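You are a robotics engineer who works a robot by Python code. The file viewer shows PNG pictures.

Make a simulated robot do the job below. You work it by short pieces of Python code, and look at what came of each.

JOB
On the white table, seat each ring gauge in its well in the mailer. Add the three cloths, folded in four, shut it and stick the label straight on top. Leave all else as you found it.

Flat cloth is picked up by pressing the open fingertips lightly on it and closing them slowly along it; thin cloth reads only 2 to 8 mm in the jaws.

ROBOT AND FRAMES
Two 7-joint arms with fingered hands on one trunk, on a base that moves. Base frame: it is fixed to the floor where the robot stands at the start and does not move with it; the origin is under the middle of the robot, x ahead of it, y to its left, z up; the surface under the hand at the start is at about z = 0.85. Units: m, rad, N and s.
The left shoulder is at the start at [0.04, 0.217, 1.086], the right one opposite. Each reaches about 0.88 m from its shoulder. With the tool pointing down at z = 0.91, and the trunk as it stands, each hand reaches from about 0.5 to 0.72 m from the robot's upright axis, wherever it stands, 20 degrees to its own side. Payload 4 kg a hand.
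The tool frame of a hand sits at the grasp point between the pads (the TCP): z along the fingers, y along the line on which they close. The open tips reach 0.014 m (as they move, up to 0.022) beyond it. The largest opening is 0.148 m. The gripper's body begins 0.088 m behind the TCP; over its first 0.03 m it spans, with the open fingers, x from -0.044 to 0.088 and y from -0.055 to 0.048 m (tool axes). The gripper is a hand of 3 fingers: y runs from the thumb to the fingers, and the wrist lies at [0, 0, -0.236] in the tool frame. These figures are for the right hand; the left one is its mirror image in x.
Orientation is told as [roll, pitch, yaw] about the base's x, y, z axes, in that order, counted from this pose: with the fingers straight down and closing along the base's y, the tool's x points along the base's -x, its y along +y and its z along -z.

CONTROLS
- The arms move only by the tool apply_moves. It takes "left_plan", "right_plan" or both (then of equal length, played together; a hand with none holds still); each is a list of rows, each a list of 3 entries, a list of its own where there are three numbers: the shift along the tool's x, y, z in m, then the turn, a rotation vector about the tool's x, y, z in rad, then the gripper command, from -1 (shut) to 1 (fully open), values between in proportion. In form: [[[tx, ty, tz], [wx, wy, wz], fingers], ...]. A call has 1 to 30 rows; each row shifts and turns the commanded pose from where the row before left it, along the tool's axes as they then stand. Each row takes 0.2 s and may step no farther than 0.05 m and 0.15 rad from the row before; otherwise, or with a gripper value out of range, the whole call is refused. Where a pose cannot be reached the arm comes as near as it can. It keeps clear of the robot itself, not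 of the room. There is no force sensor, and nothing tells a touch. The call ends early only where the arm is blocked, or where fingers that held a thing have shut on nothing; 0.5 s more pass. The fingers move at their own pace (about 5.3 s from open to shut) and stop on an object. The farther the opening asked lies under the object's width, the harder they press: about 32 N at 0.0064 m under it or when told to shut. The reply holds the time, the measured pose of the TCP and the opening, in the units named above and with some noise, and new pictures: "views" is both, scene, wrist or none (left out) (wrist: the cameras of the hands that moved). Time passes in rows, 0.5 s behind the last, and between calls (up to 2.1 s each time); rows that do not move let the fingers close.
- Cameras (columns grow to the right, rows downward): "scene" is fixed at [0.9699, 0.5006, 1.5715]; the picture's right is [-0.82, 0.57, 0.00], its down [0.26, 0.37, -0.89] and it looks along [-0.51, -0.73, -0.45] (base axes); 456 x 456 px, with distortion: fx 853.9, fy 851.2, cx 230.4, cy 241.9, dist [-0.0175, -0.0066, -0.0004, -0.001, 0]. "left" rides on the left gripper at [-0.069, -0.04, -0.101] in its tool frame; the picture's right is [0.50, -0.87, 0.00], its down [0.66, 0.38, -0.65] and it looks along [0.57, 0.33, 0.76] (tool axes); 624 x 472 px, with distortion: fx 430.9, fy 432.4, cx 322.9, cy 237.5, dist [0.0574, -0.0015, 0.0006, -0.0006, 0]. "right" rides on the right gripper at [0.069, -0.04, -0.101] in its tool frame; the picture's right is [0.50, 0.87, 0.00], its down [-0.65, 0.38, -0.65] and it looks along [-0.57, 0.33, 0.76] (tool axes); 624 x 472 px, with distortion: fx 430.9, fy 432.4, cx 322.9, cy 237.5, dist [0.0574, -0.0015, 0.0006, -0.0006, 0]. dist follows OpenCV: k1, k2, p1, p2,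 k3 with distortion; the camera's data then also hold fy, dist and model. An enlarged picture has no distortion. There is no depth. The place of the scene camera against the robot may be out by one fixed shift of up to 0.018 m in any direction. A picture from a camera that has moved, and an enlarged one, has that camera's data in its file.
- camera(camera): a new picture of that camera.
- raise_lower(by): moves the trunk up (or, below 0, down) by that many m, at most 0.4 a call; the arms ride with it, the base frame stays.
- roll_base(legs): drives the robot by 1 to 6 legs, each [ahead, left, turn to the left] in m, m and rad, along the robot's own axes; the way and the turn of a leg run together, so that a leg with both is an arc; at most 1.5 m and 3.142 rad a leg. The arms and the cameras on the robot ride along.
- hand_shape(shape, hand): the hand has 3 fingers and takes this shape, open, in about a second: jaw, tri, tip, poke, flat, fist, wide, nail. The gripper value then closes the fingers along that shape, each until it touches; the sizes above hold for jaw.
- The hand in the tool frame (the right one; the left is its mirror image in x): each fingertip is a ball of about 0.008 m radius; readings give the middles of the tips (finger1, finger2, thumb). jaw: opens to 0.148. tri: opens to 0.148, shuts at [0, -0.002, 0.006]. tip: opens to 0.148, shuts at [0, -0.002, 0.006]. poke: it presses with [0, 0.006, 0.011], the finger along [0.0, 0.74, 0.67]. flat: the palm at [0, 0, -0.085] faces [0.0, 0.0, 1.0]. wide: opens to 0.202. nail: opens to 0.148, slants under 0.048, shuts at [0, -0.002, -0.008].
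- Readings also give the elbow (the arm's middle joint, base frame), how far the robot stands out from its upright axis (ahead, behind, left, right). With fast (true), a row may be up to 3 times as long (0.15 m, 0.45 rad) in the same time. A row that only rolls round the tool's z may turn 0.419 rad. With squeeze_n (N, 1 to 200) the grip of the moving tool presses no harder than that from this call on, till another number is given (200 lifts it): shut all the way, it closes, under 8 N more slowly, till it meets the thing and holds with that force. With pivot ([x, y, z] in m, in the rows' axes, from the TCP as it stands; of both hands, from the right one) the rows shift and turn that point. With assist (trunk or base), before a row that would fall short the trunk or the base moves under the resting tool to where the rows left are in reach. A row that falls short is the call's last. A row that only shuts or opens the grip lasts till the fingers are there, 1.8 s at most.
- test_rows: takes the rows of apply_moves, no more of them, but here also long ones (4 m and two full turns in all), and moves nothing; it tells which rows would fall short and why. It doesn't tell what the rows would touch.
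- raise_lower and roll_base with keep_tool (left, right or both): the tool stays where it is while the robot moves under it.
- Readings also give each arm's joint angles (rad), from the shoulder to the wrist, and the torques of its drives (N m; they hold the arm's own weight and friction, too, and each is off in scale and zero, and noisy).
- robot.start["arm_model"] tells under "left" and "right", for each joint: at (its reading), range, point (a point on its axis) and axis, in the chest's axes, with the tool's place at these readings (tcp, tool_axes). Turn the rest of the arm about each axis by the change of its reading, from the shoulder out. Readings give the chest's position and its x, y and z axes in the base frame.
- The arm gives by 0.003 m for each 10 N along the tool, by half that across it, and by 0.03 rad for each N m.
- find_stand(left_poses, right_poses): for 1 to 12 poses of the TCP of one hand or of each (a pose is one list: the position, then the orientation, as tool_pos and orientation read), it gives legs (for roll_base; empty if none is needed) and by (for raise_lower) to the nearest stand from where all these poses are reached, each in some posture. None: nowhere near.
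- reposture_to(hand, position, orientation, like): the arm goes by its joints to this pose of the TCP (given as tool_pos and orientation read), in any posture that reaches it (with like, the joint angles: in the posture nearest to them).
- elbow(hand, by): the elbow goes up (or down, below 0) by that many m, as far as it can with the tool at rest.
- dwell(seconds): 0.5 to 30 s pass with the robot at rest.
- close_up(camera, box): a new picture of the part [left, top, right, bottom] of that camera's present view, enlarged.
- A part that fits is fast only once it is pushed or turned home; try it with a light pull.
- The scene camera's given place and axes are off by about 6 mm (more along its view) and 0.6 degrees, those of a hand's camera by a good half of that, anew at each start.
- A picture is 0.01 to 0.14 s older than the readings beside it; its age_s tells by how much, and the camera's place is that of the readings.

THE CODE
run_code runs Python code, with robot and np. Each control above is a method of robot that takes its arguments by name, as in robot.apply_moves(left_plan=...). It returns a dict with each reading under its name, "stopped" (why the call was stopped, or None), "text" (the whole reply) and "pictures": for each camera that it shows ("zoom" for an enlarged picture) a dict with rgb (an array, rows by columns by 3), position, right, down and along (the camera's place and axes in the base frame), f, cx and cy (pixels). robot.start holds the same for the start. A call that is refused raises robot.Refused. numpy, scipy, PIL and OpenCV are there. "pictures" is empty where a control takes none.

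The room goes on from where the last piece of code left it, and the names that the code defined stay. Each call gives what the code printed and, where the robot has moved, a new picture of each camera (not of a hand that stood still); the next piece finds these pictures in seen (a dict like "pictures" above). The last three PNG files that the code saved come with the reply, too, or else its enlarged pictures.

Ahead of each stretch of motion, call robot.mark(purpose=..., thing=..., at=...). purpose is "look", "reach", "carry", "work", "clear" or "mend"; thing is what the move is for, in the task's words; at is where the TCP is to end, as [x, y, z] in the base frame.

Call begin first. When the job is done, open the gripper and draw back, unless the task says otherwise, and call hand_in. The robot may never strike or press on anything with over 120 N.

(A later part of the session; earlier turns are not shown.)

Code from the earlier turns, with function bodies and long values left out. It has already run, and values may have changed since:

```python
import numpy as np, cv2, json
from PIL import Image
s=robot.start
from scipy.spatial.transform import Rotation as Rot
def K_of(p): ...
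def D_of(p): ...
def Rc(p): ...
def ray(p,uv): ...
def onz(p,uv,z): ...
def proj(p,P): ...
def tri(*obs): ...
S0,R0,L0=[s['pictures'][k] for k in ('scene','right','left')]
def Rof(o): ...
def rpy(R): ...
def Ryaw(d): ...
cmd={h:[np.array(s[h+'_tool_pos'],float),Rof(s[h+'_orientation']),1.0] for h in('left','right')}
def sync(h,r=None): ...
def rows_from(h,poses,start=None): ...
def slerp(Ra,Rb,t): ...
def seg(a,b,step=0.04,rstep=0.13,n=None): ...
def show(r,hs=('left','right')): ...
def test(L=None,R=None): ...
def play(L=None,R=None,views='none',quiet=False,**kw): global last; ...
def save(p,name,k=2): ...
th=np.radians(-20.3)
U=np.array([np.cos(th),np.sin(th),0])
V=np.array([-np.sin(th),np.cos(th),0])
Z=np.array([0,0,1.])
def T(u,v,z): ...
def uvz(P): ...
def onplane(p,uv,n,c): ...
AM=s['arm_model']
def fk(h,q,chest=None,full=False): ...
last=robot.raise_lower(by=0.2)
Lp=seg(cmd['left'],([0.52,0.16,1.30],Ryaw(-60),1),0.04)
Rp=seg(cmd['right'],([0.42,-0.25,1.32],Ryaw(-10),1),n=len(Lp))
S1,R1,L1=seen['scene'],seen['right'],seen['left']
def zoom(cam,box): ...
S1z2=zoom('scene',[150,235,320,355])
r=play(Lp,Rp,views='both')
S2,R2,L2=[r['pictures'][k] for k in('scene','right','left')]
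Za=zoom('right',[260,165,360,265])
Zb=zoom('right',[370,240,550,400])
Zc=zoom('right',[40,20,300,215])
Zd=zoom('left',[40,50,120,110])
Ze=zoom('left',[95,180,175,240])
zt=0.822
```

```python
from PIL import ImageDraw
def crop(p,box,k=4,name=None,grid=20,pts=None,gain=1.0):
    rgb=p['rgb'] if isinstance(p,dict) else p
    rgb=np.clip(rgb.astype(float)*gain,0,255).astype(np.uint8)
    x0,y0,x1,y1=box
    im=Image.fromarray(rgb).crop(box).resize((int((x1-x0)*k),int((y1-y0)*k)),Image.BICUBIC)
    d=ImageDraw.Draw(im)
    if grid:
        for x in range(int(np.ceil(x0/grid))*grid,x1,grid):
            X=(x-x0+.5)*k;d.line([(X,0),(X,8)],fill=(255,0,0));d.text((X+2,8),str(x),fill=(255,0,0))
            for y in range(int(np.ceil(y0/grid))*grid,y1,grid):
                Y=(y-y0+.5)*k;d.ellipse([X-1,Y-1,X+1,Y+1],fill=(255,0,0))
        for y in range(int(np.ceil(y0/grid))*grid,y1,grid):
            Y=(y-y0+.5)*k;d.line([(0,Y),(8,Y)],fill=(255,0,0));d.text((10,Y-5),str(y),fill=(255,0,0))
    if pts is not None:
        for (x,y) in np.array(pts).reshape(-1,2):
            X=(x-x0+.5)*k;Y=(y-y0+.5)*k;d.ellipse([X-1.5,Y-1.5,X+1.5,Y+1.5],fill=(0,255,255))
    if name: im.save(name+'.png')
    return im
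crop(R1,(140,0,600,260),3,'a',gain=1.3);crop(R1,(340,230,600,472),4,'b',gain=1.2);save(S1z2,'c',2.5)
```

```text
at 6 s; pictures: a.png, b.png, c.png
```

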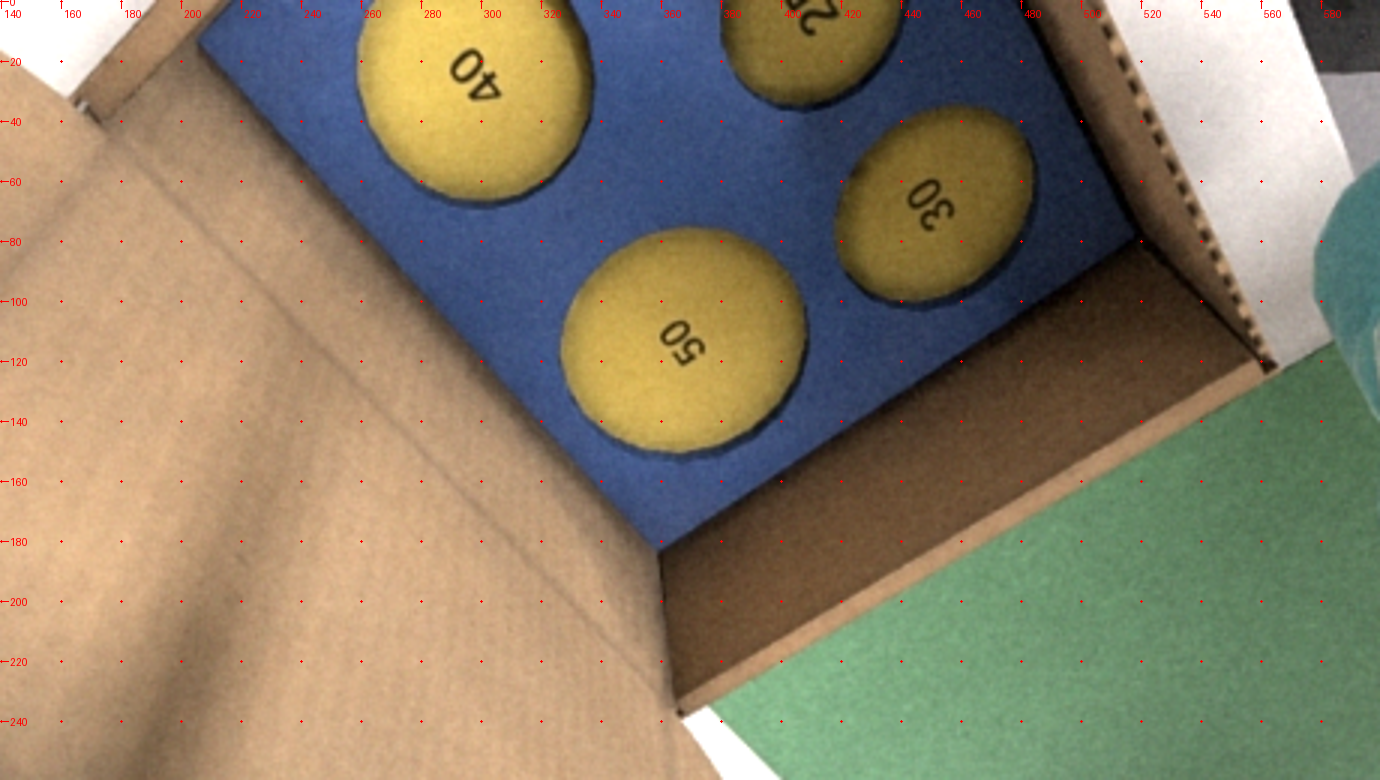

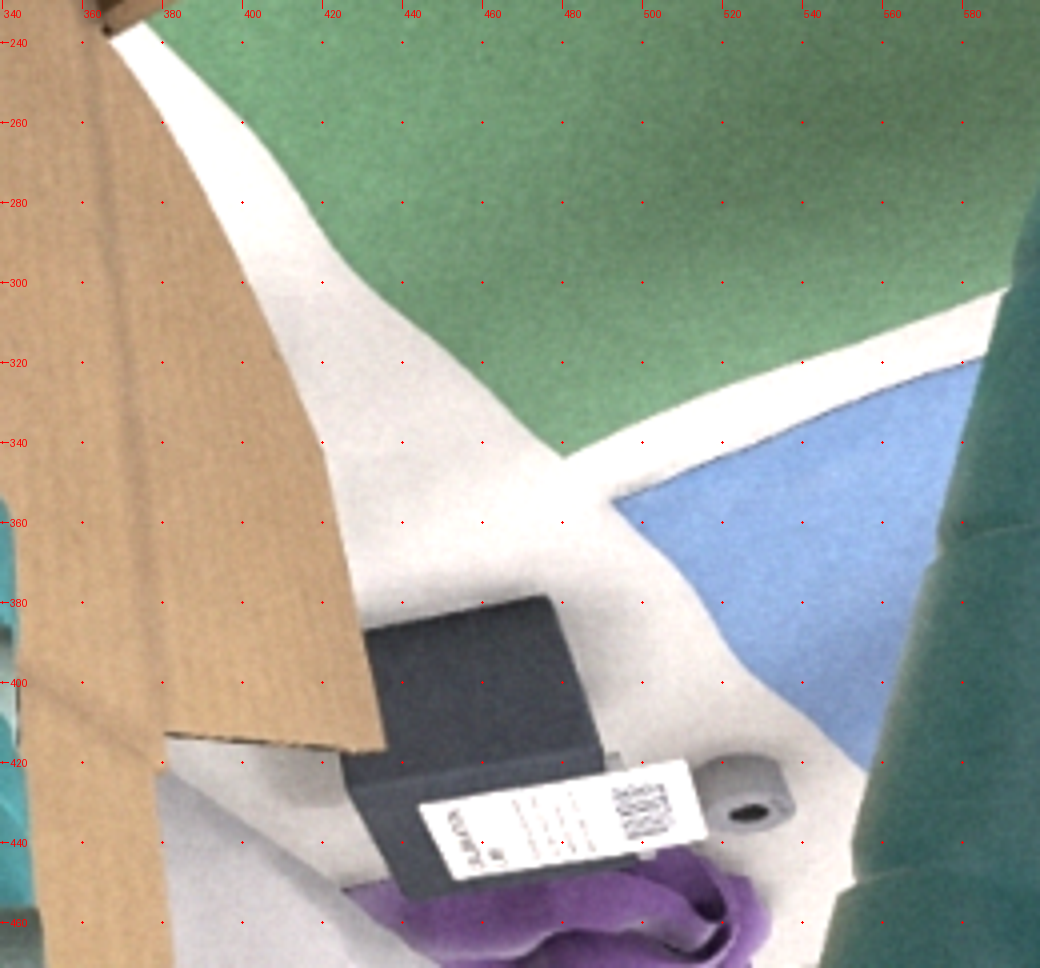

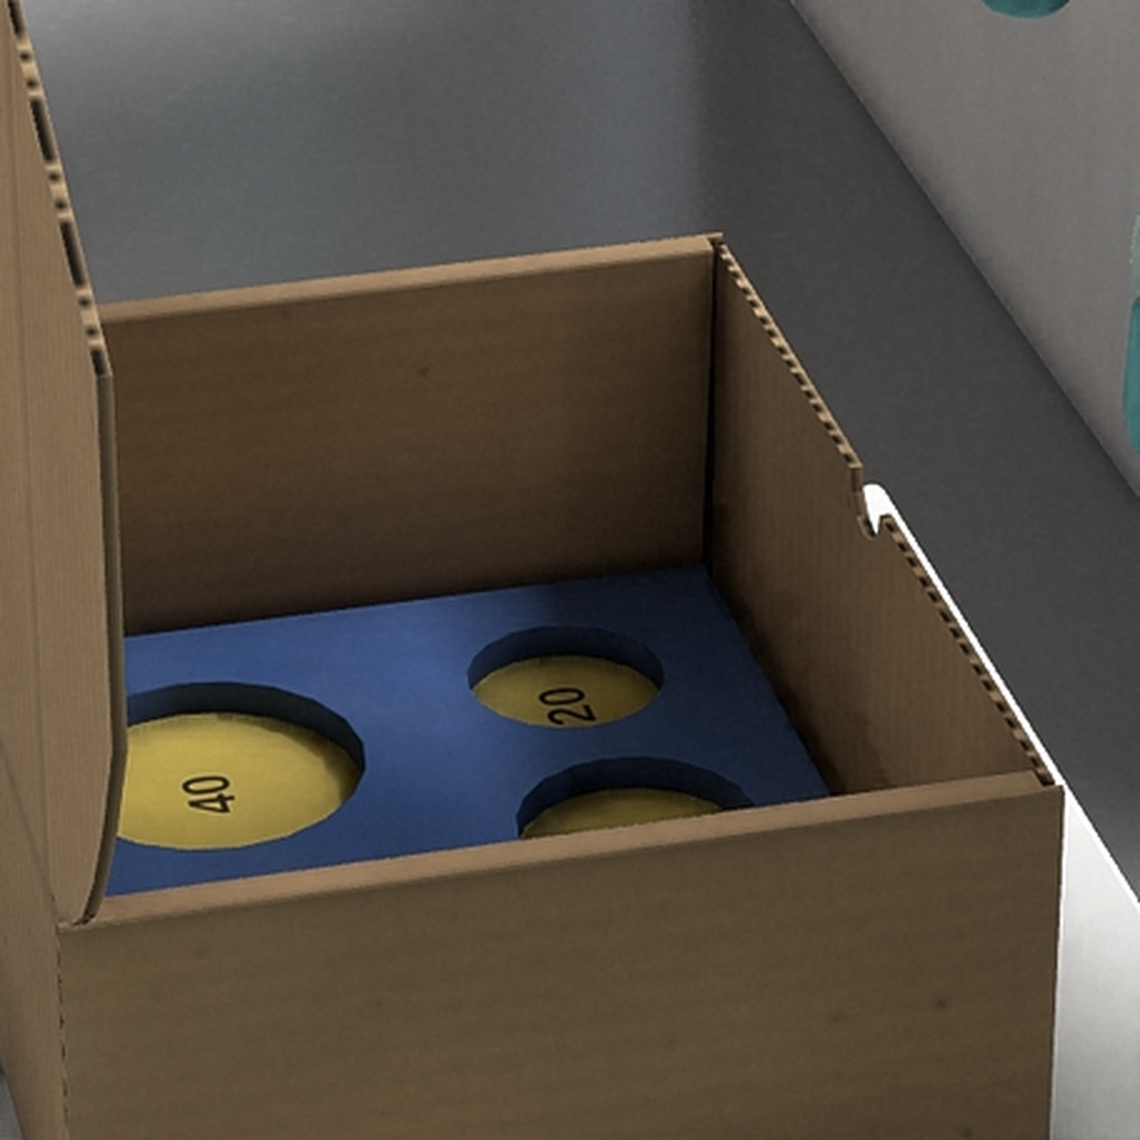

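```python
from scipy.optimize import least_squares
CAL={'left':np.zeros(6),'right':np.zeros(6),'scene':np.zeros(6)}
def adj(p,d):
    q=dict(p);R=Rc(p);q['position']=np.array(p['position'])+R@d[:3];R2=R@Rot.from_rotvec(d[3:]).as_matrix()
    q['right'],q['down'],q['along']=R2.T;return q
def C(p,cam): return adj(p,CAL[cam])
print('pred finger2 in right cam',proj(R0,np.array(s['right_tool_pos'])+Rof(s['right_orientation'])@np.array([-0.071,0.041,0.006])))
tipsS=[]
for h in('left','right'):
    for t in s[h+'_fingertips']:
        P=np.array(s[h+'_tool_pos'])+Rof(s[h+'_orientation'])@np.array(t);tipsS.append(P)
print(proj(S0,tipsS))
a=crop(S0,(160,200,280,290),6,pts=proj(S0,tipsS),grid=10);b=crop(S0,(280,340,440,456),6,pts=proj(S0,tipsS),grid=10)
def hcat(ims,name):
    W=sum(i.width for i in ims);H=max(i.height for i in ims);o=Image.new('RGB',(W,H));x=0
    for i in ims:o.paste(i,(x,0));x+=i.width
    o.save(name+'.png');return o
hcat([a,b],'a')
hcat([crop(R0,(290,335,355,400),8,grid=10,gain=1.5),crop(L0,(290,325,355,390),8,grid=10,gain=1.5)],'b')
print('pred left',proj(L0,np.array(s['left_tool_pos'])+Rof(s['left_orientation'])@np.array([0.071,0.041,0.006])))
crop(R2,(140,0,560,330),3,'c')
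```

```text
pred finger2 in right cam [323.5171 359.5836]
[[315.5688 439.7422]
 [417.4366 390.3027]
 [294.3742 357.9998]
 [251.8288 241.2855]
 [171.3567 266.4596]
 [170.3264 223.5055]]
pred left [320.6557 360.8443]
at 6 s; pictures: a.png, b.png, c.png
```

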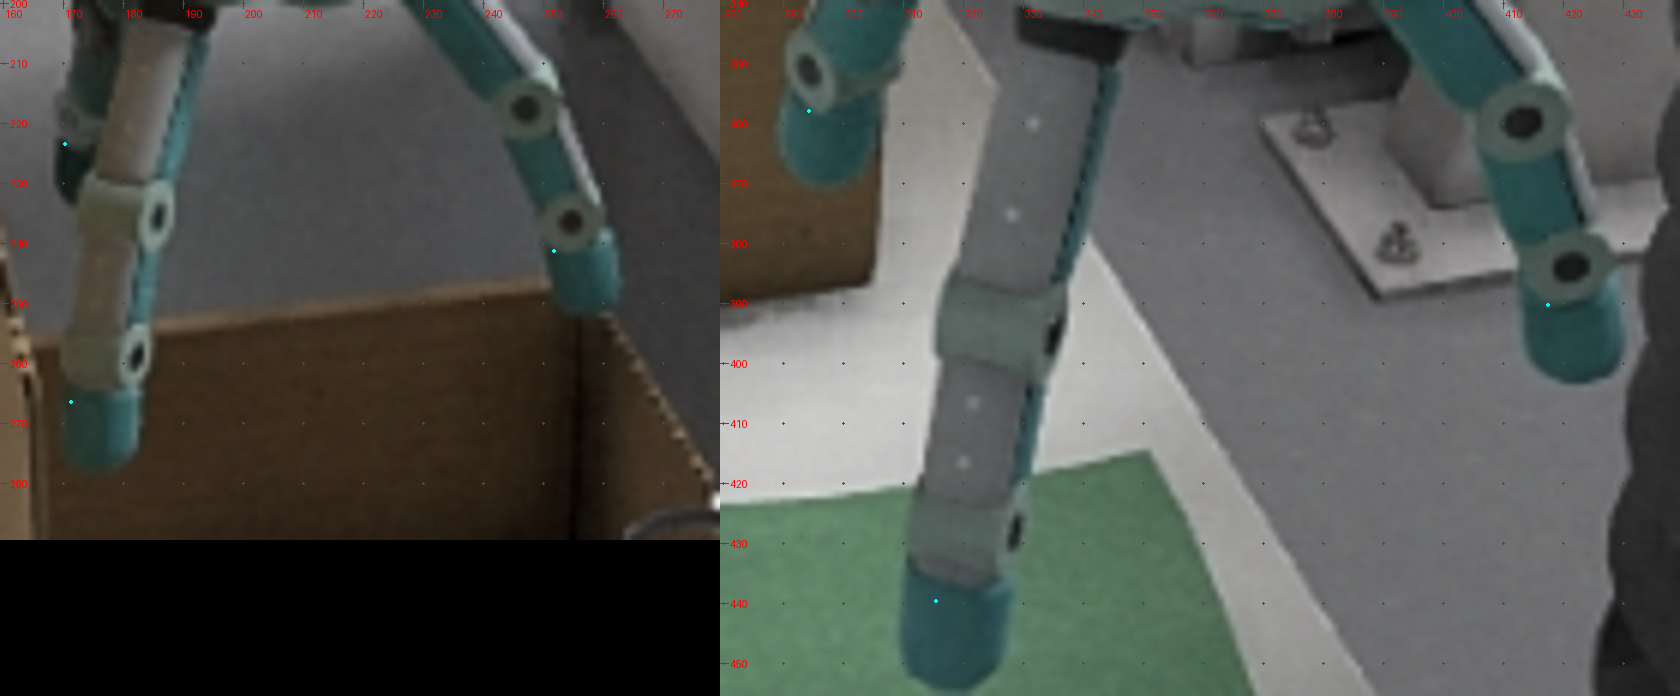

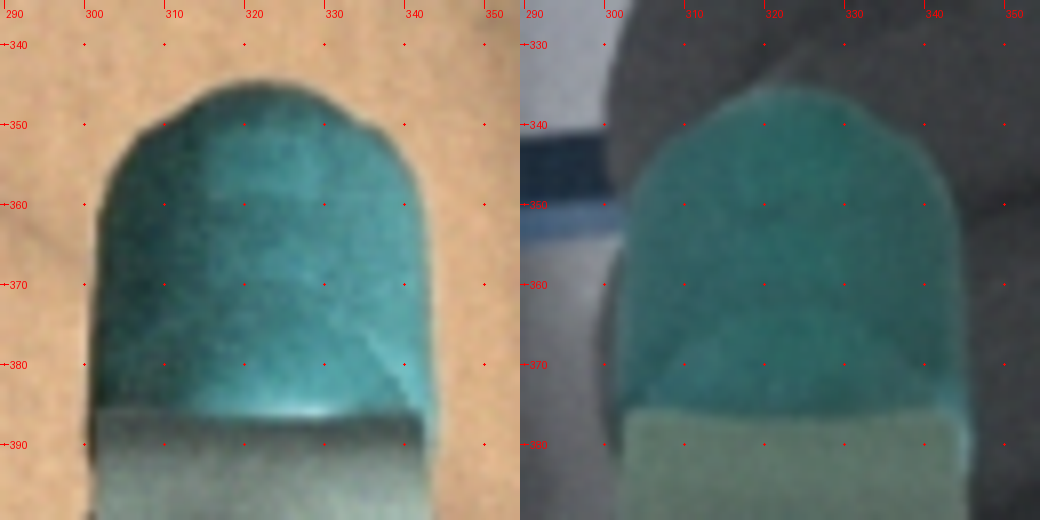

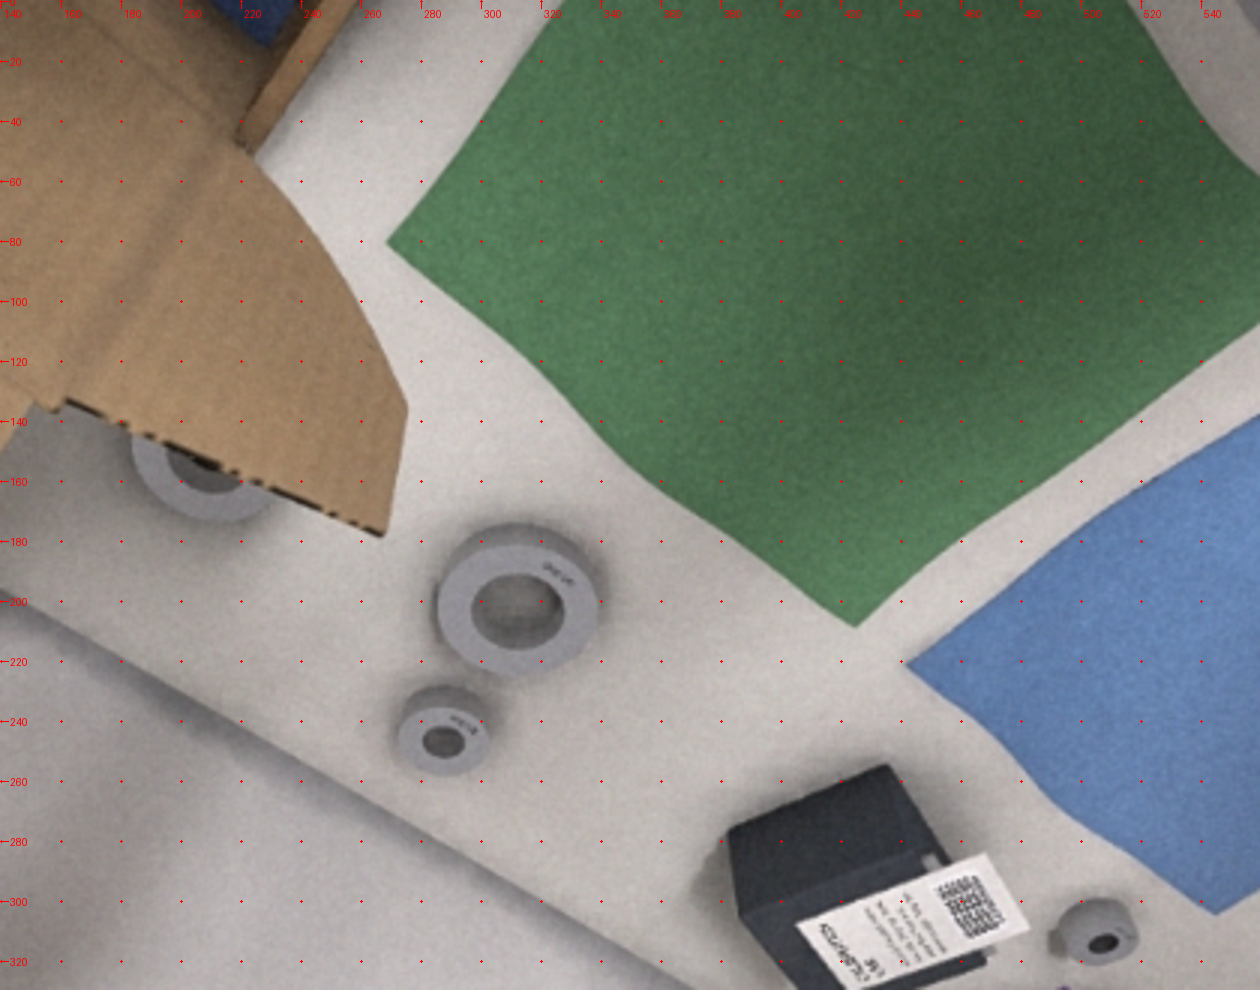

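```python
IM={'R0':(R0,'right'),'R1':(R1,'right'),'R2':(R2,'right'),'L0':(L0,'left'),'L1':(L1,'left'),'L2':(L2,'left'),'S':(S0,'scene'),'Sz':(S1z2,'scene')}
zz=lambda x,y:(x/2.5-.3,y/2.5-.3)
OBS={
'foamBL':{'R0':(374.3,319.3),'R1':(359,183)},
'foamBR':{'R0':(134.3,114.3),'R1':(205,14)},
'd40':{'R0':(284,124.8),'R1':(298,25),'Sz':zz(209,795)},
'd50':{'R0':(388.3,236.8),'R1':(367,113.5)},
'd30':{'R0':(518,181),'R1':(449.7,67.7)},
'gFL':{'R1':(480.3,344),'R2':(425,208.8)},
'bFR':{'R1':(492,354.5),'R2':(441.3,221)},
'bFL':{'R2':(545,304.5),'L2':(113.3,130)},
'gFR':{'R2':(268.3,80.3),'S':(149.2,444.3)},
'gNR':{'L0':(594,118),'L1':(500,26),'S':(351,414.7)},
'gNL':{'L0':(132,185.5),'L1':(194,80.5)},
'bNR':{'L0':(83,193.5),'L1':(159.5,87.5)},
'boxFL':{'R1':(565.5,122),'Sz':zz(1063,787)},
'flapL':{'R1':(435.8,417),'R2':(267.7,178.7),'Sz':zz(110,375)},
'flapL2':{'R1':(420.5,342),'R2':(275.5,136)},
'lidL':{'R1':(380.5,422.5),'R2':(157.7,137.5)},
'lab1':{'R1':(444,430.5),'R2':(404.5,307.5)},
'lab2':{'R1':(510.5,419.3),'R2':(468,284)},
'lab3':{'R1':(516.3,439),'R2':(483,309)},
}
ONT=['gFL','bFR','bFL','gFR','gNR','gNL','bNR']
tip=lambda r,h,t:np.array(r[h+'_tool_pos'])+Rof(r[h+'_orientation'])@np.array(t)
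KNOWN=[('S',tipsS[0],(318,446),1.2),('S',tipsS[1],(422,395.5),1.2),('S',tipsS[2],(297.3,362.8),1.2),('S',tipsS[3],(257,246.8),1.2),('S',tipsS[4],(176,272.3),1.2),
('R0',tip(s,'right',[-0.071,0.041,0.006]),(322.3,363),1.5),('L0',tip(s,'left',[0.071,0.041,0.006]),(323.3,353.5),1.5)]
def BA():
    names=list(OBS);ims=[k for k in IM if IM[k][1]!='scene']
    X0=[tri(*[(IM[k][0],uv) for k,uv in OBS[n].items()])[0] for n in names]
    x0=np.r_[np.zeros(18),np.zeros(6*len(ims)),0.85,np.ravel(X0)]
    def unpack(x):
        cal={'left':x[:6],'right':x[6:12],'scene':x[12:18]};o=18
        dd={k:x[o+6*i:o+6*i+6] for i,k in enumerate(ims)};o+=6*len(ims)
        return cal,dd,x[o],x[o+1:].reshape(-1,3)
    def f(x):
        cal,dd,zt,X=unpack(x);r=[]
        P={k:adj(IM[k][0],cal[IM[k][1]]+dd.get(k,0)) for k in IM}
        for c in('left','right'):r+=list(cal[c]/np.array([.002,.002,.003,.005,.005,.005]))
        r+=list(cal['scene']/np.array([.01,.01,.014,.008,.008,.008]))
        for k in ims:r+=list(dd[k]/np.array([.0006]*3+[.0012]*3))
        r.append((zt-.85)/.01)
        for n,Xn in zip(names,X):
            for k,uv in OBS[n].items(): r+=list((proj(P[k],Xn)-uv)/(1.5 if k=='Sz' else .5))
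            if n in ONT:r.append((Xn[2]-zt-0.001)/.0007)
        for k,Xn,uv,sg in KNOWN:r+=list((proj(P[k],Xn)-uv)/sg)
        return np.array(r)
    o=least_squares(f,x0,loss='soft_l1',x_scale=0.001);cal,dd,zt,X=unpack(o.x)
    print('cost',o.cost,len(o.fun),'zt',zt);print(cal)
    return cal,dict(zip(names,X)),zt
CAL,PT,ZT=BA()
for n,X in PT.items():print(n,uvz(X))
```

```text
cost 10.237371007246246 158 zt 0.8505490250943385
{'left': array([-0.0006,  0.0025,  0.0006, -0.0027, -0.0025, -0.0021]), 'right': array([ 0.    , -0.0019, -0.0018, -0.0008,  0.0038, -0.0056]), 'scene': array([ 0.0015, -0.0013, -0.0024,  0.0055, -0.0067, -0.0014])}
foamBL [ 0.5931 -0.1357  0.8684]
foamBR [ 0.5949 -0.3653  0.8654]
d40 [ 0.5382 -0.3057  0.8565]
d50 [ 0.5381 -0.1954  0.8587]
d30 [ 0.4481 -0.1814  0.8577]
gFL [0.6319 0.2682 0.8516]
bFR [0.6304 0.3087 0.8516]
bFL [0.6322 0.6291 0.8516]
gFR [ 0.6291 -0.0526  0.8512]
gNR [ 0.3568 -0.0453  0.8518]
gNL [0.3566 0.2754 0.8517]
bNR [0.3551 0.3146 0.8514]
boxFL [ 0.3956 -0.1214  0.95  ]
flapL [ 0.5995 -0.0443  1.1117]
flapL2 [ 0.599  -0.0442  1.0368]
lidL [ 0.6    -0.133   1.1501]
lab1 [0.769  0.3549 0.9256]
lab2 [0.66   0.3908 0.9243]
lab3 [0.6808 0.4596 0.9268]
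at 6 s; pictures: none, as the robot has not moved
```

```python
def ortho(p,u0,u1,v0,v1,z,res=0.0005,name=None,grid=0.02,gain=1.0,pts=None):
    # picture: up = +u, left = +v
    us=np.arange(u1,u0,-res);vs=np.arange(v1,v0,-res)
    UU,VV=np.meshgrid(us,vs,indexing='ij')
    P=UU[...,None]*U+VV[...,None]*V+z*Z
    c=(P-np.array(p['position']))@Rc(p);x=c[...,0]/c[...,2];y=c[...,1]/c[...,2]
    k1,k2,p1,p2,k3=D_of(p);r2=x*x+y*y;f=1+k1*r2+k2*r2*r2
    mx=(x*f+2*p1*x*y+p2*(r2+2*x*x))*p['f']+p['cx'];my=(y*f+p1*(r2+2*y*y)+2*p2*x*y)*p.get('fy',p['f'])+p['cy']
    bad=(c[...,2]<=0)|(r2>2.5);mx[bad]=-99
    a=cv2.remap(p['rgb'],mx.astype(np.float32),my.astype(np.float32),cv2.INTER_CUBIC)
    im=Image.fromarray(np.clip(a*float(gain),0,255).astype(np.uint8));d=ImageDraw.Draw(im)
    if grid:
        gu=np.arange(np.ceil(u0/grid),u1/grid)*grid;gv=np.arange(np.ceil(v0/grid),v1/grid)*grid
        for u in gu:
            d.text((1,(u1-u)/res-5),'%.2f'%u,fill=(255,0,0))
            for v in gv:
                X,Y=(v1-v)/res,(u1-u)/res;d.ellipse([X-1,Y-1,X+1,Y+1],fill=(255,0,0))
        for v in gv:d.text(((v1-v)/res-12,1),'%.2f'%v,fill=(255,0,0))
    if pts is not None:
        for q in pts:
            X,Y=(v1-q[1])/res,(u1-q[0])/res;d.ellipse([X-1.5,Y-1.5,X+1.5,Y+1.5],fill=(0,255,255))
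    if name:im.save(name+'.png')
    im.raw=a;im.geo=(u1,v1,res)
    return im
R0c,R1c,R2c=[C(p,'right') for p in(R0,R1,R2)];L0c,L1c,L2c=[C(p,'left') for p in(L0,L1,L2)];Szc=C(S1z2,'scene');Sc=C(S2,'scene')
hcat([ortho(p,.38,.62,-.39,-.11,.867,gain=1.6) for p in(R0c,R1c,Szc)],'a')
hcat([ortho(R2c,.3,.95,-.2,.85,.851,res=.001,grid=.05)],'b')
hcat([ortho(L2c,.3,.95,.3,.85,.851,res=.001,grid=.05),ortho(Sc,.3,.95,-.5,.1,.851,res=.001,grid=.05)],'c')
```

```text
at 6 s; pictures: a.png, b.png, c.png
```

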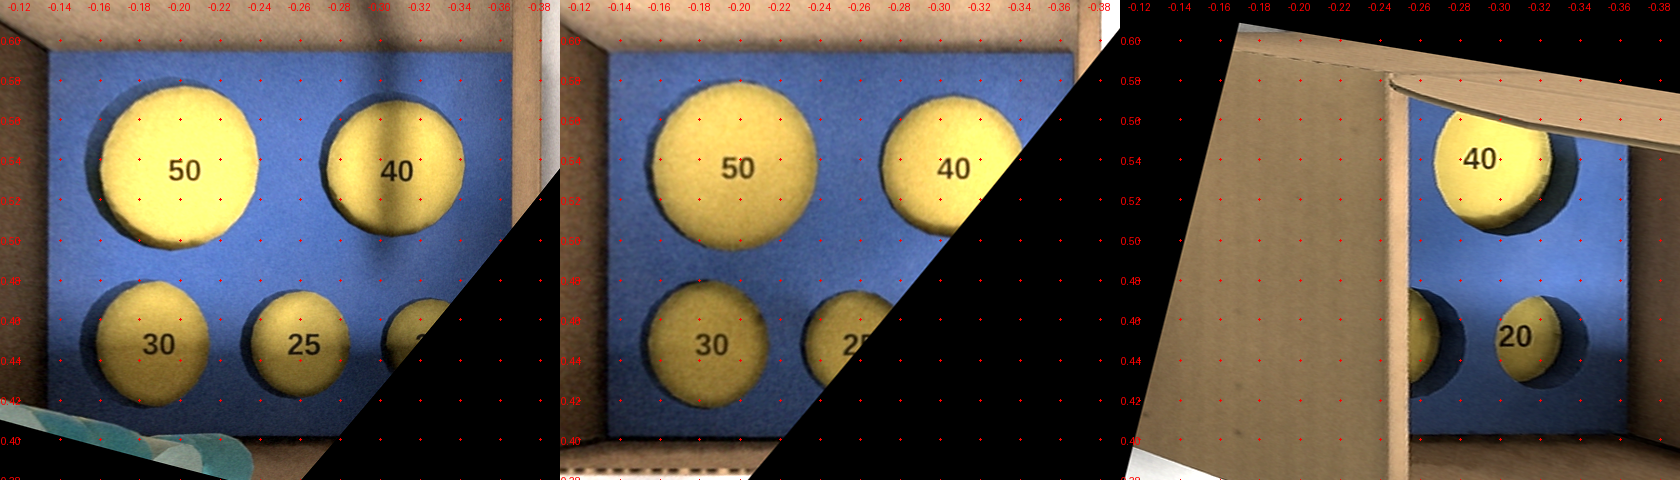

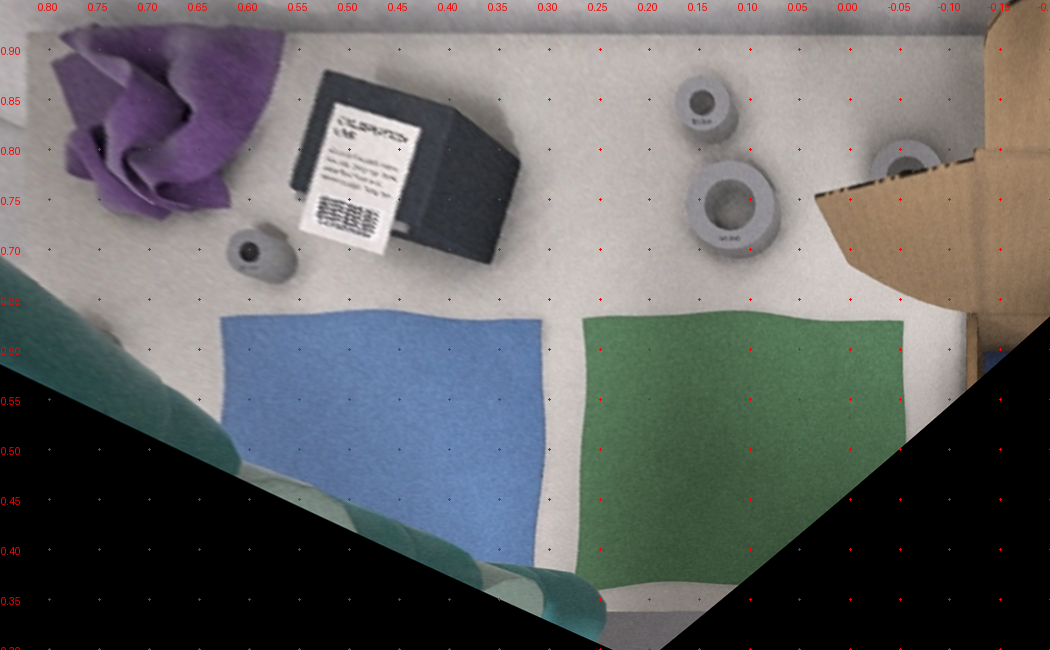

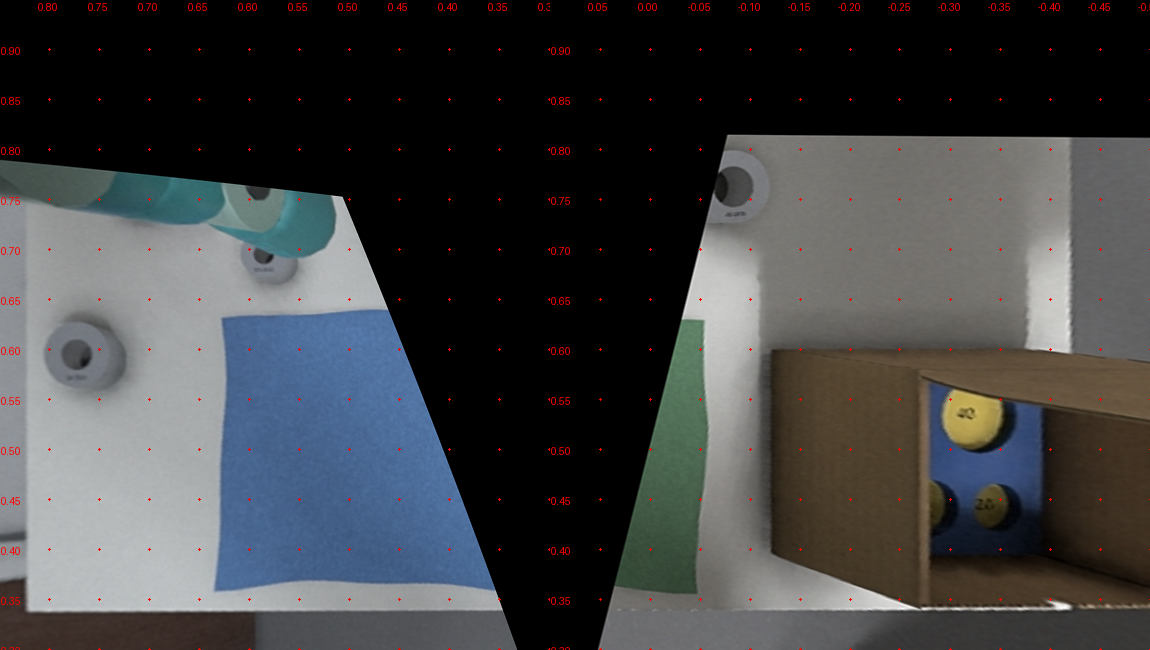

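```python
from scipy.ndimage import map_coordinates,gaussian_filter
def circ_edges(p,c,r,z,w=0.003,chan=None,sign=0,n=90,arc=(0,360)):
    img=p['rgb'].astype(float);img=img.mean(2) if chan is None else img@np.array(chan,float)
    img=gaussian_filter(img,0.8);out=[]
    rs=np.linspace(r-w,r+w,61)
    for a in np.radians(np.linspace(*arc,n,endpoint=False)):
        d=np.cos(a)*U+np.sin(a)*V;P=T(c[0],c[1],z)+rs[:,None]*d;uv=proj(p,P)
        if uv.min()<1 or uv[:,0].max()>img.shape[1]-2 or uv[:,1].max()>img.shape[0]-2:continue
        g=np.gradient(map_coordinates(img,[uv[:,1],uv[:,0]],order=3,prefilter=False));g=np.abs(g) if sign==0 else g*sign
        i=np.argmax(g)
        if 2<i<58: out.append(uvz(P[i])[:2])
    return np.array(out)
def fitc(E,r=None):
    c=E.mean(0);x0=[*c,np.linalg.norm(E-c,axis=1).mean()]
    f=(lambda x:np.linalg.norm(E-x[:2],axis=1)-x[2]) if r is None else (lambda x:np.r_[np.linalg.norm(E-x[:2],axis=1)-r,x[2]-r])
    o=least_squares(f,x0,loss='cauchy',f_scale=0.0003,x_scale=.001);return o.x,np.median(np.abs(o.fun))
W0={50:(.5385,-.1955,.043),40:(.538,-.306,.036),30:(.448,-.182,.032),25:(.448,-.2575,.027),20:(.448,-.3235,.023)}
for k,(u,v,r) in W0.items():
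    for nm,p in(('R0',R0c),('R1',R1c),('Sz',Szc)):
        if nm=='Sz' and k not in(20,40):continue
        E=circ_edges(p,(u,v),r,.867,chan=[0,0,1],sign=1)
        if len(E)>20:print(k,nm,*fitc(E),len(E))
Zac,Zbc=C(Za,'right'),C(Zb,'right');Zdc,Zec=C(Zd,'left'),C(Ze,'left')
Zf=C(zoom('scene',[0,400,90,456]),'scene');Zg=C(zoom('right',[170,125,250,185]),'right')
hcat([ortho(Zac,.66,.89,.04,.2,.882,res=.00025,grid=.01),ortho(Zec,.53,.64,.68,.8,.875,res=.00025,grid=.01,gain=1.4)],'a')
hcat([ortho(Zf,.70,.82,-.12,0,.875,res=.00025,grid=.01,gain=1.4),ortho(Zg,.70,.82,-.12,0,.875,res=.00025,grid=.01),ortho(Zdc,.63,.73,.52,.62,.875,res=.00025,grid=.01,gain=1.4),ortho(Zbc,.63,.73,.52,.62,.875,res=.00025,grid=.01,gain=1.4)],'b')
```

```text
50 R0 [ 0.5382 -0.1953  0.0431] 0.0002277216007463348 90
50 R1 [ 0.5377 -0.1957  0.0433] 0.0002645244475154816 90
40 R0 [ 0.538  -0.306   0.0364] 0.00017075110549050893 88
40 R1 [ 0.5376 -0.3055  0.0363] 0.00016801676389410422 62
40 Sz [ 0.538  -0.3039  0.0354] 0.00031613026661006516 73
30 R0 [ 0.4483 -0.1821  0.0323] 0.0001525988411805526 87
30 R1 [ 0.448  -0.1822  0.0323] 0.00015341745942810264 90
25 R0 [ 0.4481 -0.2573  0.0273] 0.00012065301046189011 90
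25 R1 [ 0.4478 -0.2573  0.0273] 7.052337335873571e-05 46
20 R0 [ 0.4479 -0.3236  0.0235] 0.00011047680854082281 38
20 Sz [ 0.4488 -0.3212  0.0231] 0.00022903180526475178 79
at 6 s; pictures: a.png, b.png
```

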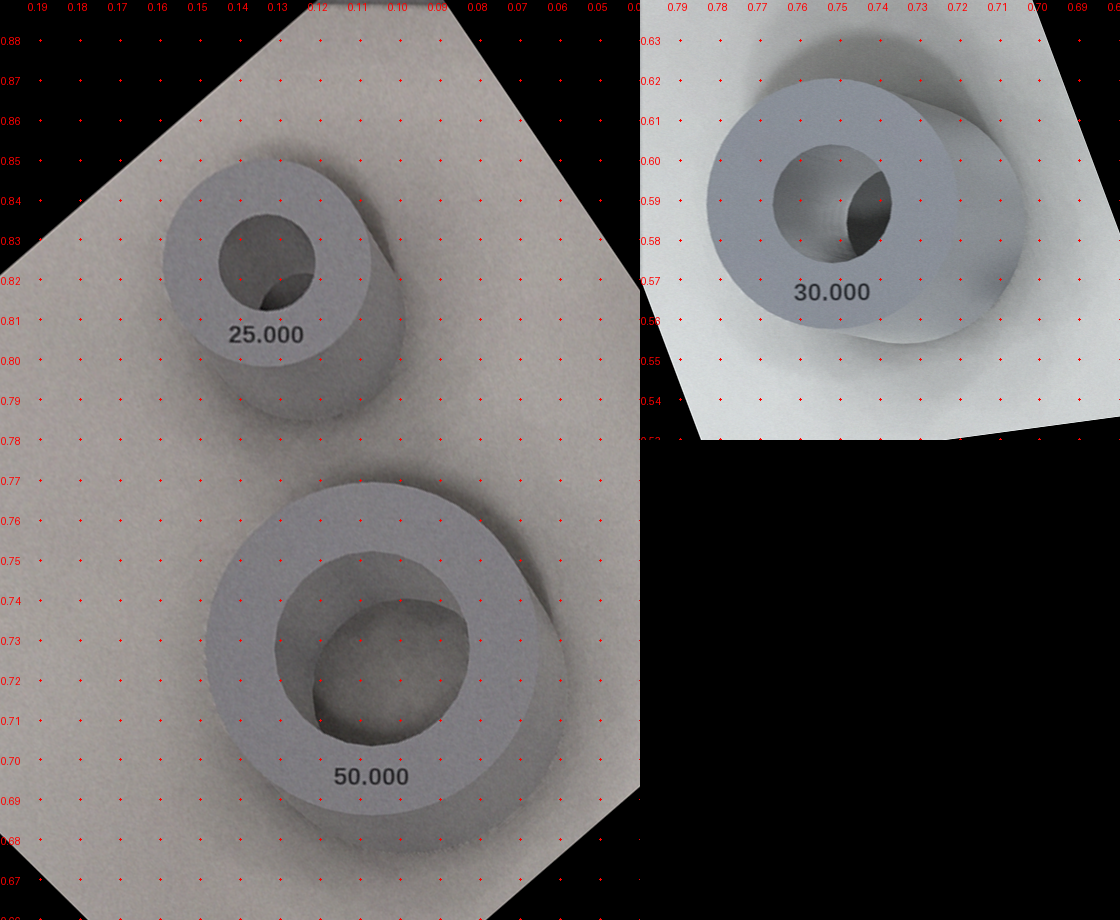

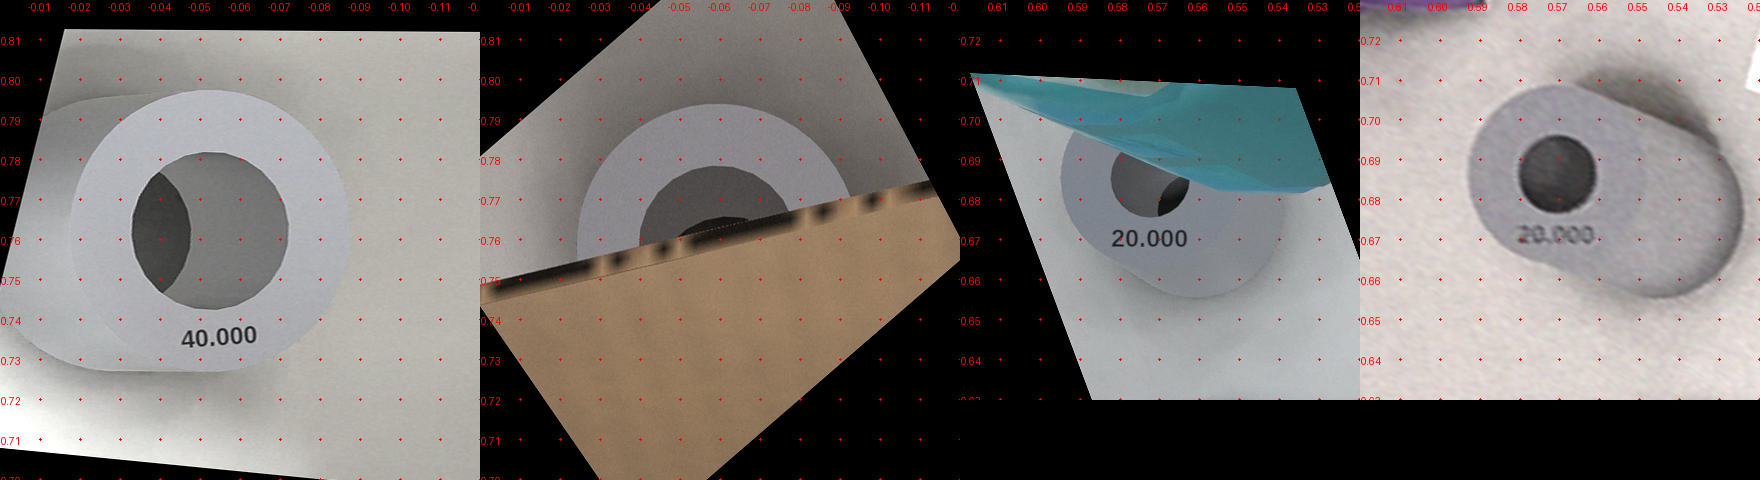

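```python
def axisdist(p,uv):
    out=[]
    for q in uv:
        d=ray(p,q)[0];o=np.array(p['position']);t=-(o[:2]@d[:2])/(d[:2]@d[:2]);X=o+t*d
        out.append((np.round(X,3).tolist(),round(float(np.linalg.norm(X[:2])),3)))
    return out
print(axisdist(Sc,[(440,325),(432,380),(428,440)]))
print(axisdist(L1c,[(318,85),(316,160),(315,260),(315,330),(456,57),(520,150),(585,255)]))
print(axisdist(L0c,[(308,185),(304,280),(302,340),(522,153),(570,220),(600,265)]))
print('base disc',onz(L1c,[(294,100),(303,145),(506,60),(498,112)],0.2))
crop(L1,(150,0,624,472),2,'a',gain=2.2)
crop(R1,(480,0,624,120),5,'b',gain=1.5)
```

```text
[([0.148, -0.178, 0.927], 0.231), ([0.149, -0.179, 0.831], 0.233), ([0.144, -0.175, 0.72], 0.227)]
[([0.11, 0.176, 0.122], 0.208), ([0.11, 0.176, 0.519], 0.207), ([0.107, 0.174, 0.821], 0.204), ([0.105, 0.172, 0.956], 0.201), ([0.033, -0.173, 0.218], 0.176), ([0.036, -0.178, 0.674], 0.182), ([0.033, -0.174, 0.922], 0.177)]
[([0.122, 0.184, 0.421], 0.221), ([0.121, 0.183, 0.672], 0.219), ([0.12, 0.182, 0.779], 0.218), ([0.037, -0.179, 0.485], 0.183), ([0.038, -0.181, 0.664], 0.185), ([0.038, -0.18, 0.747], 0.184)]
base disc [[ 0.134   0.236   0.2   ]
 [ 0.0077  0.2855  0.2   ]
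 [-0.0453 -0.2785  0.2   ]
 [-0.1723 -0.2266  0.2   ]]
at 6 s; pictures: a.png, b.png
```

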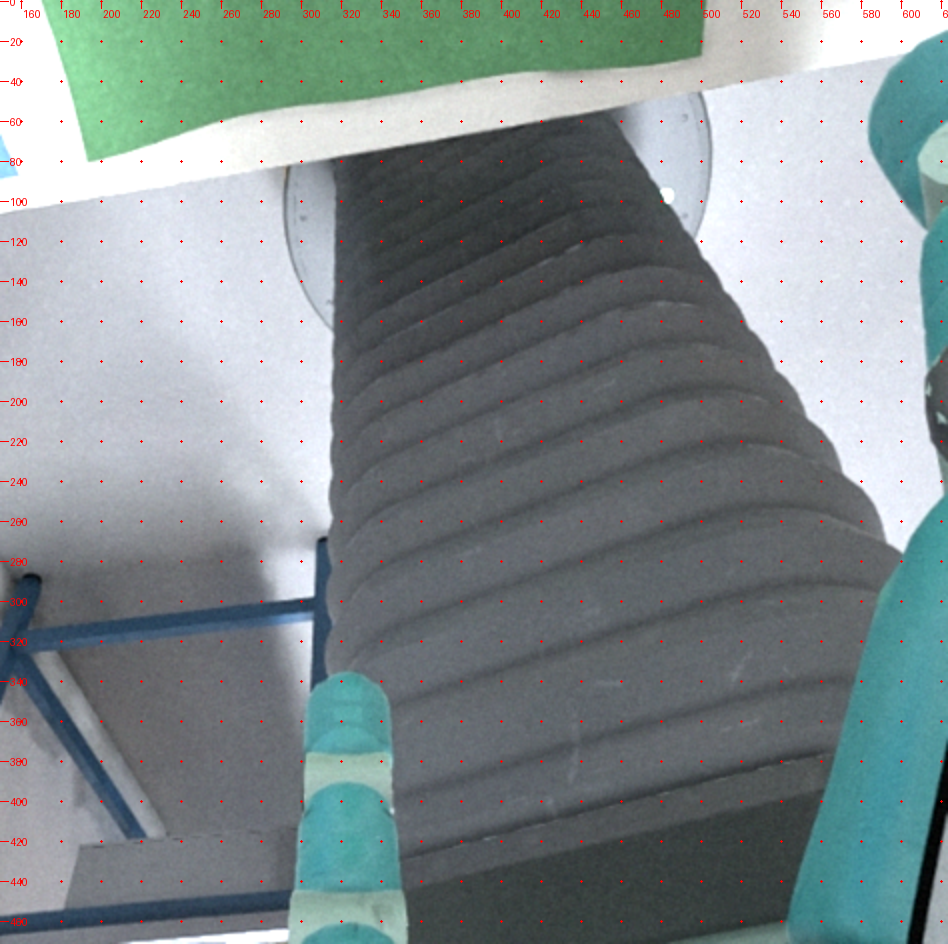

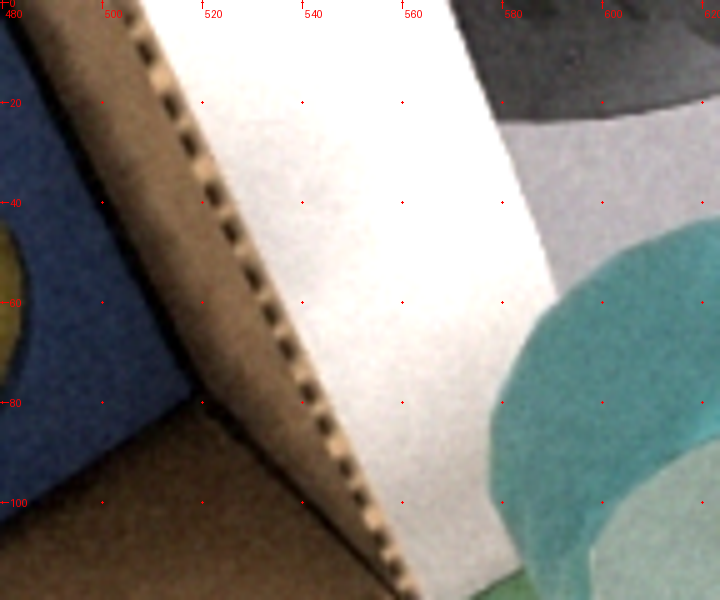

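```python
WELL={50:(.5381,-.1954),40:(.5379,-.3058),30:(.4482,-.1821),25:(.448,-.2573),20:(.4479,-.3236)}
OD={50:.085,40:.071,30:.063,25:.053,20:.045}
RING={50:(.7348,.1125),40:(.762,-.058),25:(.8335,.139),30:(.590,.757),20:(.688,.576)}
THD=np.degrees(th)
def Rt(psi,tilt=0,tdir=0):
    # yaw psi in the table frame; fingers lean by tilt toward azimuth tdir (table frame)
    d=np.cos(np.radians(tdir))*U+np.sin(np.radians(tdir))*V
    return Rot.from_rotvec(np.cross(-Z,d)*np.radians(tilt)).as_matrix()@Ryaw(psi+THD)
def chest_at(u,v,hd,z): return (T(u,v,z),Rot.from_euler('z',np.radians(hd)+th).as_matrix())
def ik(h,P,R,chest=None,q0=None,w=0.003):
    rg=np.array(AM[h]['range']);q0=np.array(q0 if q0 is not None else last[h+'_joint angles'])
    def f(q):
        p,r=fk(h,q,chest);return np.r_[p-P,0.2*Rot.from_matrix(r@R.T).as_rotvec(),w*(q-q0)]
    o=least_squares(f,np.clip(q0,rg[:,0]+.06,rg[:,1]-.06),bounds=(rg[:,0]+.05,rg[:,1]-.05))
    return o.x,np.linalg.norm(o.fun[:6])
q=np.array(s['right_joint angles']);q[3]=0.1
p,r,pts=fk('right',q,full=True);print('reach',np.linalg.norm(pts[5]-pts[1]))
for hd,ub,vb,cz in[(35,.075,.17,1.15),(40,.075,.2,1.15),(45,.075,.15,1.15),(45,.075,.15,1.2)]:
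    ch=chest_at(ub,vb,hd,cz);print(hd,ub,vb,cz)
    for nm,P,psi in[('r40',T(*RING[40],.875),0),('r50',T(*RING[50],.875),0),('r25',T(*RING[25],.875),0),('w40',T(*WELL[40],.885),45),('w50',T(*WELL[50],.885),15),('w25',T(*WELL[25],.885),-30),('w40up',T(*WELL[40],1.02),45)]:
        q,e=ik('right',P,Rt(psi),ch,s['right_joint angles']);print('  ',nm,q.round(2),round(e,4),'elbow',uvz(fk('right',q,ch,True)[2][3]).round(2))
print(last['robot x, y, heading'],last['chest axes'],last['stands out'])
```

```text
reach 0.6451119926200933
35 0.075 0.17 1.15
   r40 [-0.85  2.12  0.13  1.36 -1.23  1.11  1.74] 0.0001 elbow [ 0.54 -0.14  1.26]
   r50 [-0.99  2.44  0.26  1.48 -1.11  0.97  2.11] 0.0001 elbow [ 0.57 -0.03  1.28]
   r25 [-1.1   2.52  0.26  1.16 -0.9   0.98  1.87] 0.0337 elbow [0.58 0.01 1.26]
   w40 [ 0.49  2.18 -1.42  1.82 -1.28  0.86  0.63] 0.0002 elbow [ 0.34 -0.29  1.32]
   w50 [ 0.24  2.19 -1.12  2.11 -1.45  0.73  1.67] 0.0001 elbow [ 0.38 -0.26  1.34]
   w25 [ 0.28  2.34 -1.52  2.21 -1.25  0.41  2.19] 0.0002 elbow [ 0.34 -0.25  1.38]
   w40up [ 0.6   2.37 -1.18  1.77 -1.34  1.34  0.42] 0.0001 elbow [ 0.28 -0.28  1.36]
40 0.075 0.2 1.15
   r40 [-0.56  1.92 -0.06  1.39 -1.42  1.21  1.71] 0.0001 elbow [ 0.53 -0.15  1.24]
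   r50 [-0.85  2.25  0.15  1.58 -1.25  0.98  2.14] 0.0001 elbow [ 0.57 -0.03  1.28]
   r25 [-1.1   2.5   0.01  1.06 -0.64  1.05  1.63] 0.0095 elbow [0.59 0.07 1.26]
   w40 [ 0.72  2.24 -1.65  1.71 -1.27  0.93  0.45] 0.0002 elbow [ 0.33 -0.26  1.3 ]
   w50 [ 0.4   2.26 -1.41  2.05 -1.33  0.68  1.46] 0.0001 elbow [ 0.37 -0.22  1.35]
   w25 [ 0.58  2.41 -1.76  2.1  -1.28  0.59  2.  ] 0.0002 elbow [ 0.3  -0.24  1.36]
   w40up [ 0.73  2.43 -1.36  1.66 -1.35  1.39  0.27] 0.0001 elbow [ 0.28 -0.25  1.35]
45 0.075 0.15 1.15
   r40 [-0.36  1.87 -0.2   1.48 -1.53  1.24  1.85] 0.0 elbow [ 0.54 -0.18  1.24]
   r50 [-0.82  2.23  0.13  1.61 -1.27  0.97  2.25] 0.0001 elbow [ 0.59 -0.05  1.29]
   r25 [-1.1   2.46  0.02  1.06 -0.68  1.08  1.69] 0.0046 elbow [0.6  0.05 1.25]
   w40 [ 0.76  2.33 -1.72  1.86 -1.34  0.87  0.63] 0.0002 elbow [ 0.34 -0.29  1.32]
   w50 [ 0.41  2.3  -1.46  2.17 -1.42  0.61  1.67] 0.0002 elbow [ 0.4  -0.24  1.36]
   w25 [ 0.79  2.51 -1.82  2.24 -1.61  0.74  2.26] 0.0002 elbow [ 0.28 -0.29  1.34]
   w40up [ 0.88  2.52 -1.37  1.81 -1.5   1.47  0.42] 0.0002 elbow [ 0.27 -0.29  1.33]
45 0.075 0.15 1.2
   r40 [-0.6   1.84 -0.07  1.45 -1.5   1.11  1.89] 0.0001 elbow [ 0.56 -0.17  1.26]
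   r50 [-0.97  2.24  0.16  1.58 -1.24  0.85  2.29] 0.0001 elbow [ 0.6  -0.03  1.31]
   r25 [-1.1   2.44  0.    1.22 -0.66  0.81  1.83] 0.026 elbow [0.6  0.04 1.3 ]
   w40 [ 0.74  2.22 -1.83  1.84 -1.3   0.69  0.69] 0.0002 elbow [ 0.37 -0.29  1.34]
   w50 [ 0.21  2.18 -1.47  2.14 -1.46  0.36  1.86] 0.0002 elbow [ 0.45 -0.23  1.38]
   w25 [ 0.24  2.24 -1.86  2.21 -0.84  0.02  1.96] 0.0002 elbow [ 0.43 -0.23  1.4 ]
   w40up [ 0.78  2.47 -1.52  1.85 -1.37  1.18  0.49] 0.0001 elbow [ 0.3  -0.29  1.39]
[0.0015, -0.0003, -0.006] [[1.0, 0.0, -0.0041], [0.0, 1.0, 0.0005], [0.0041, -0.0005, 1.0]] [0.6, 0.28, 0.43, 0.51]
at 6 s; pictures: none, as the robot has not moved
```

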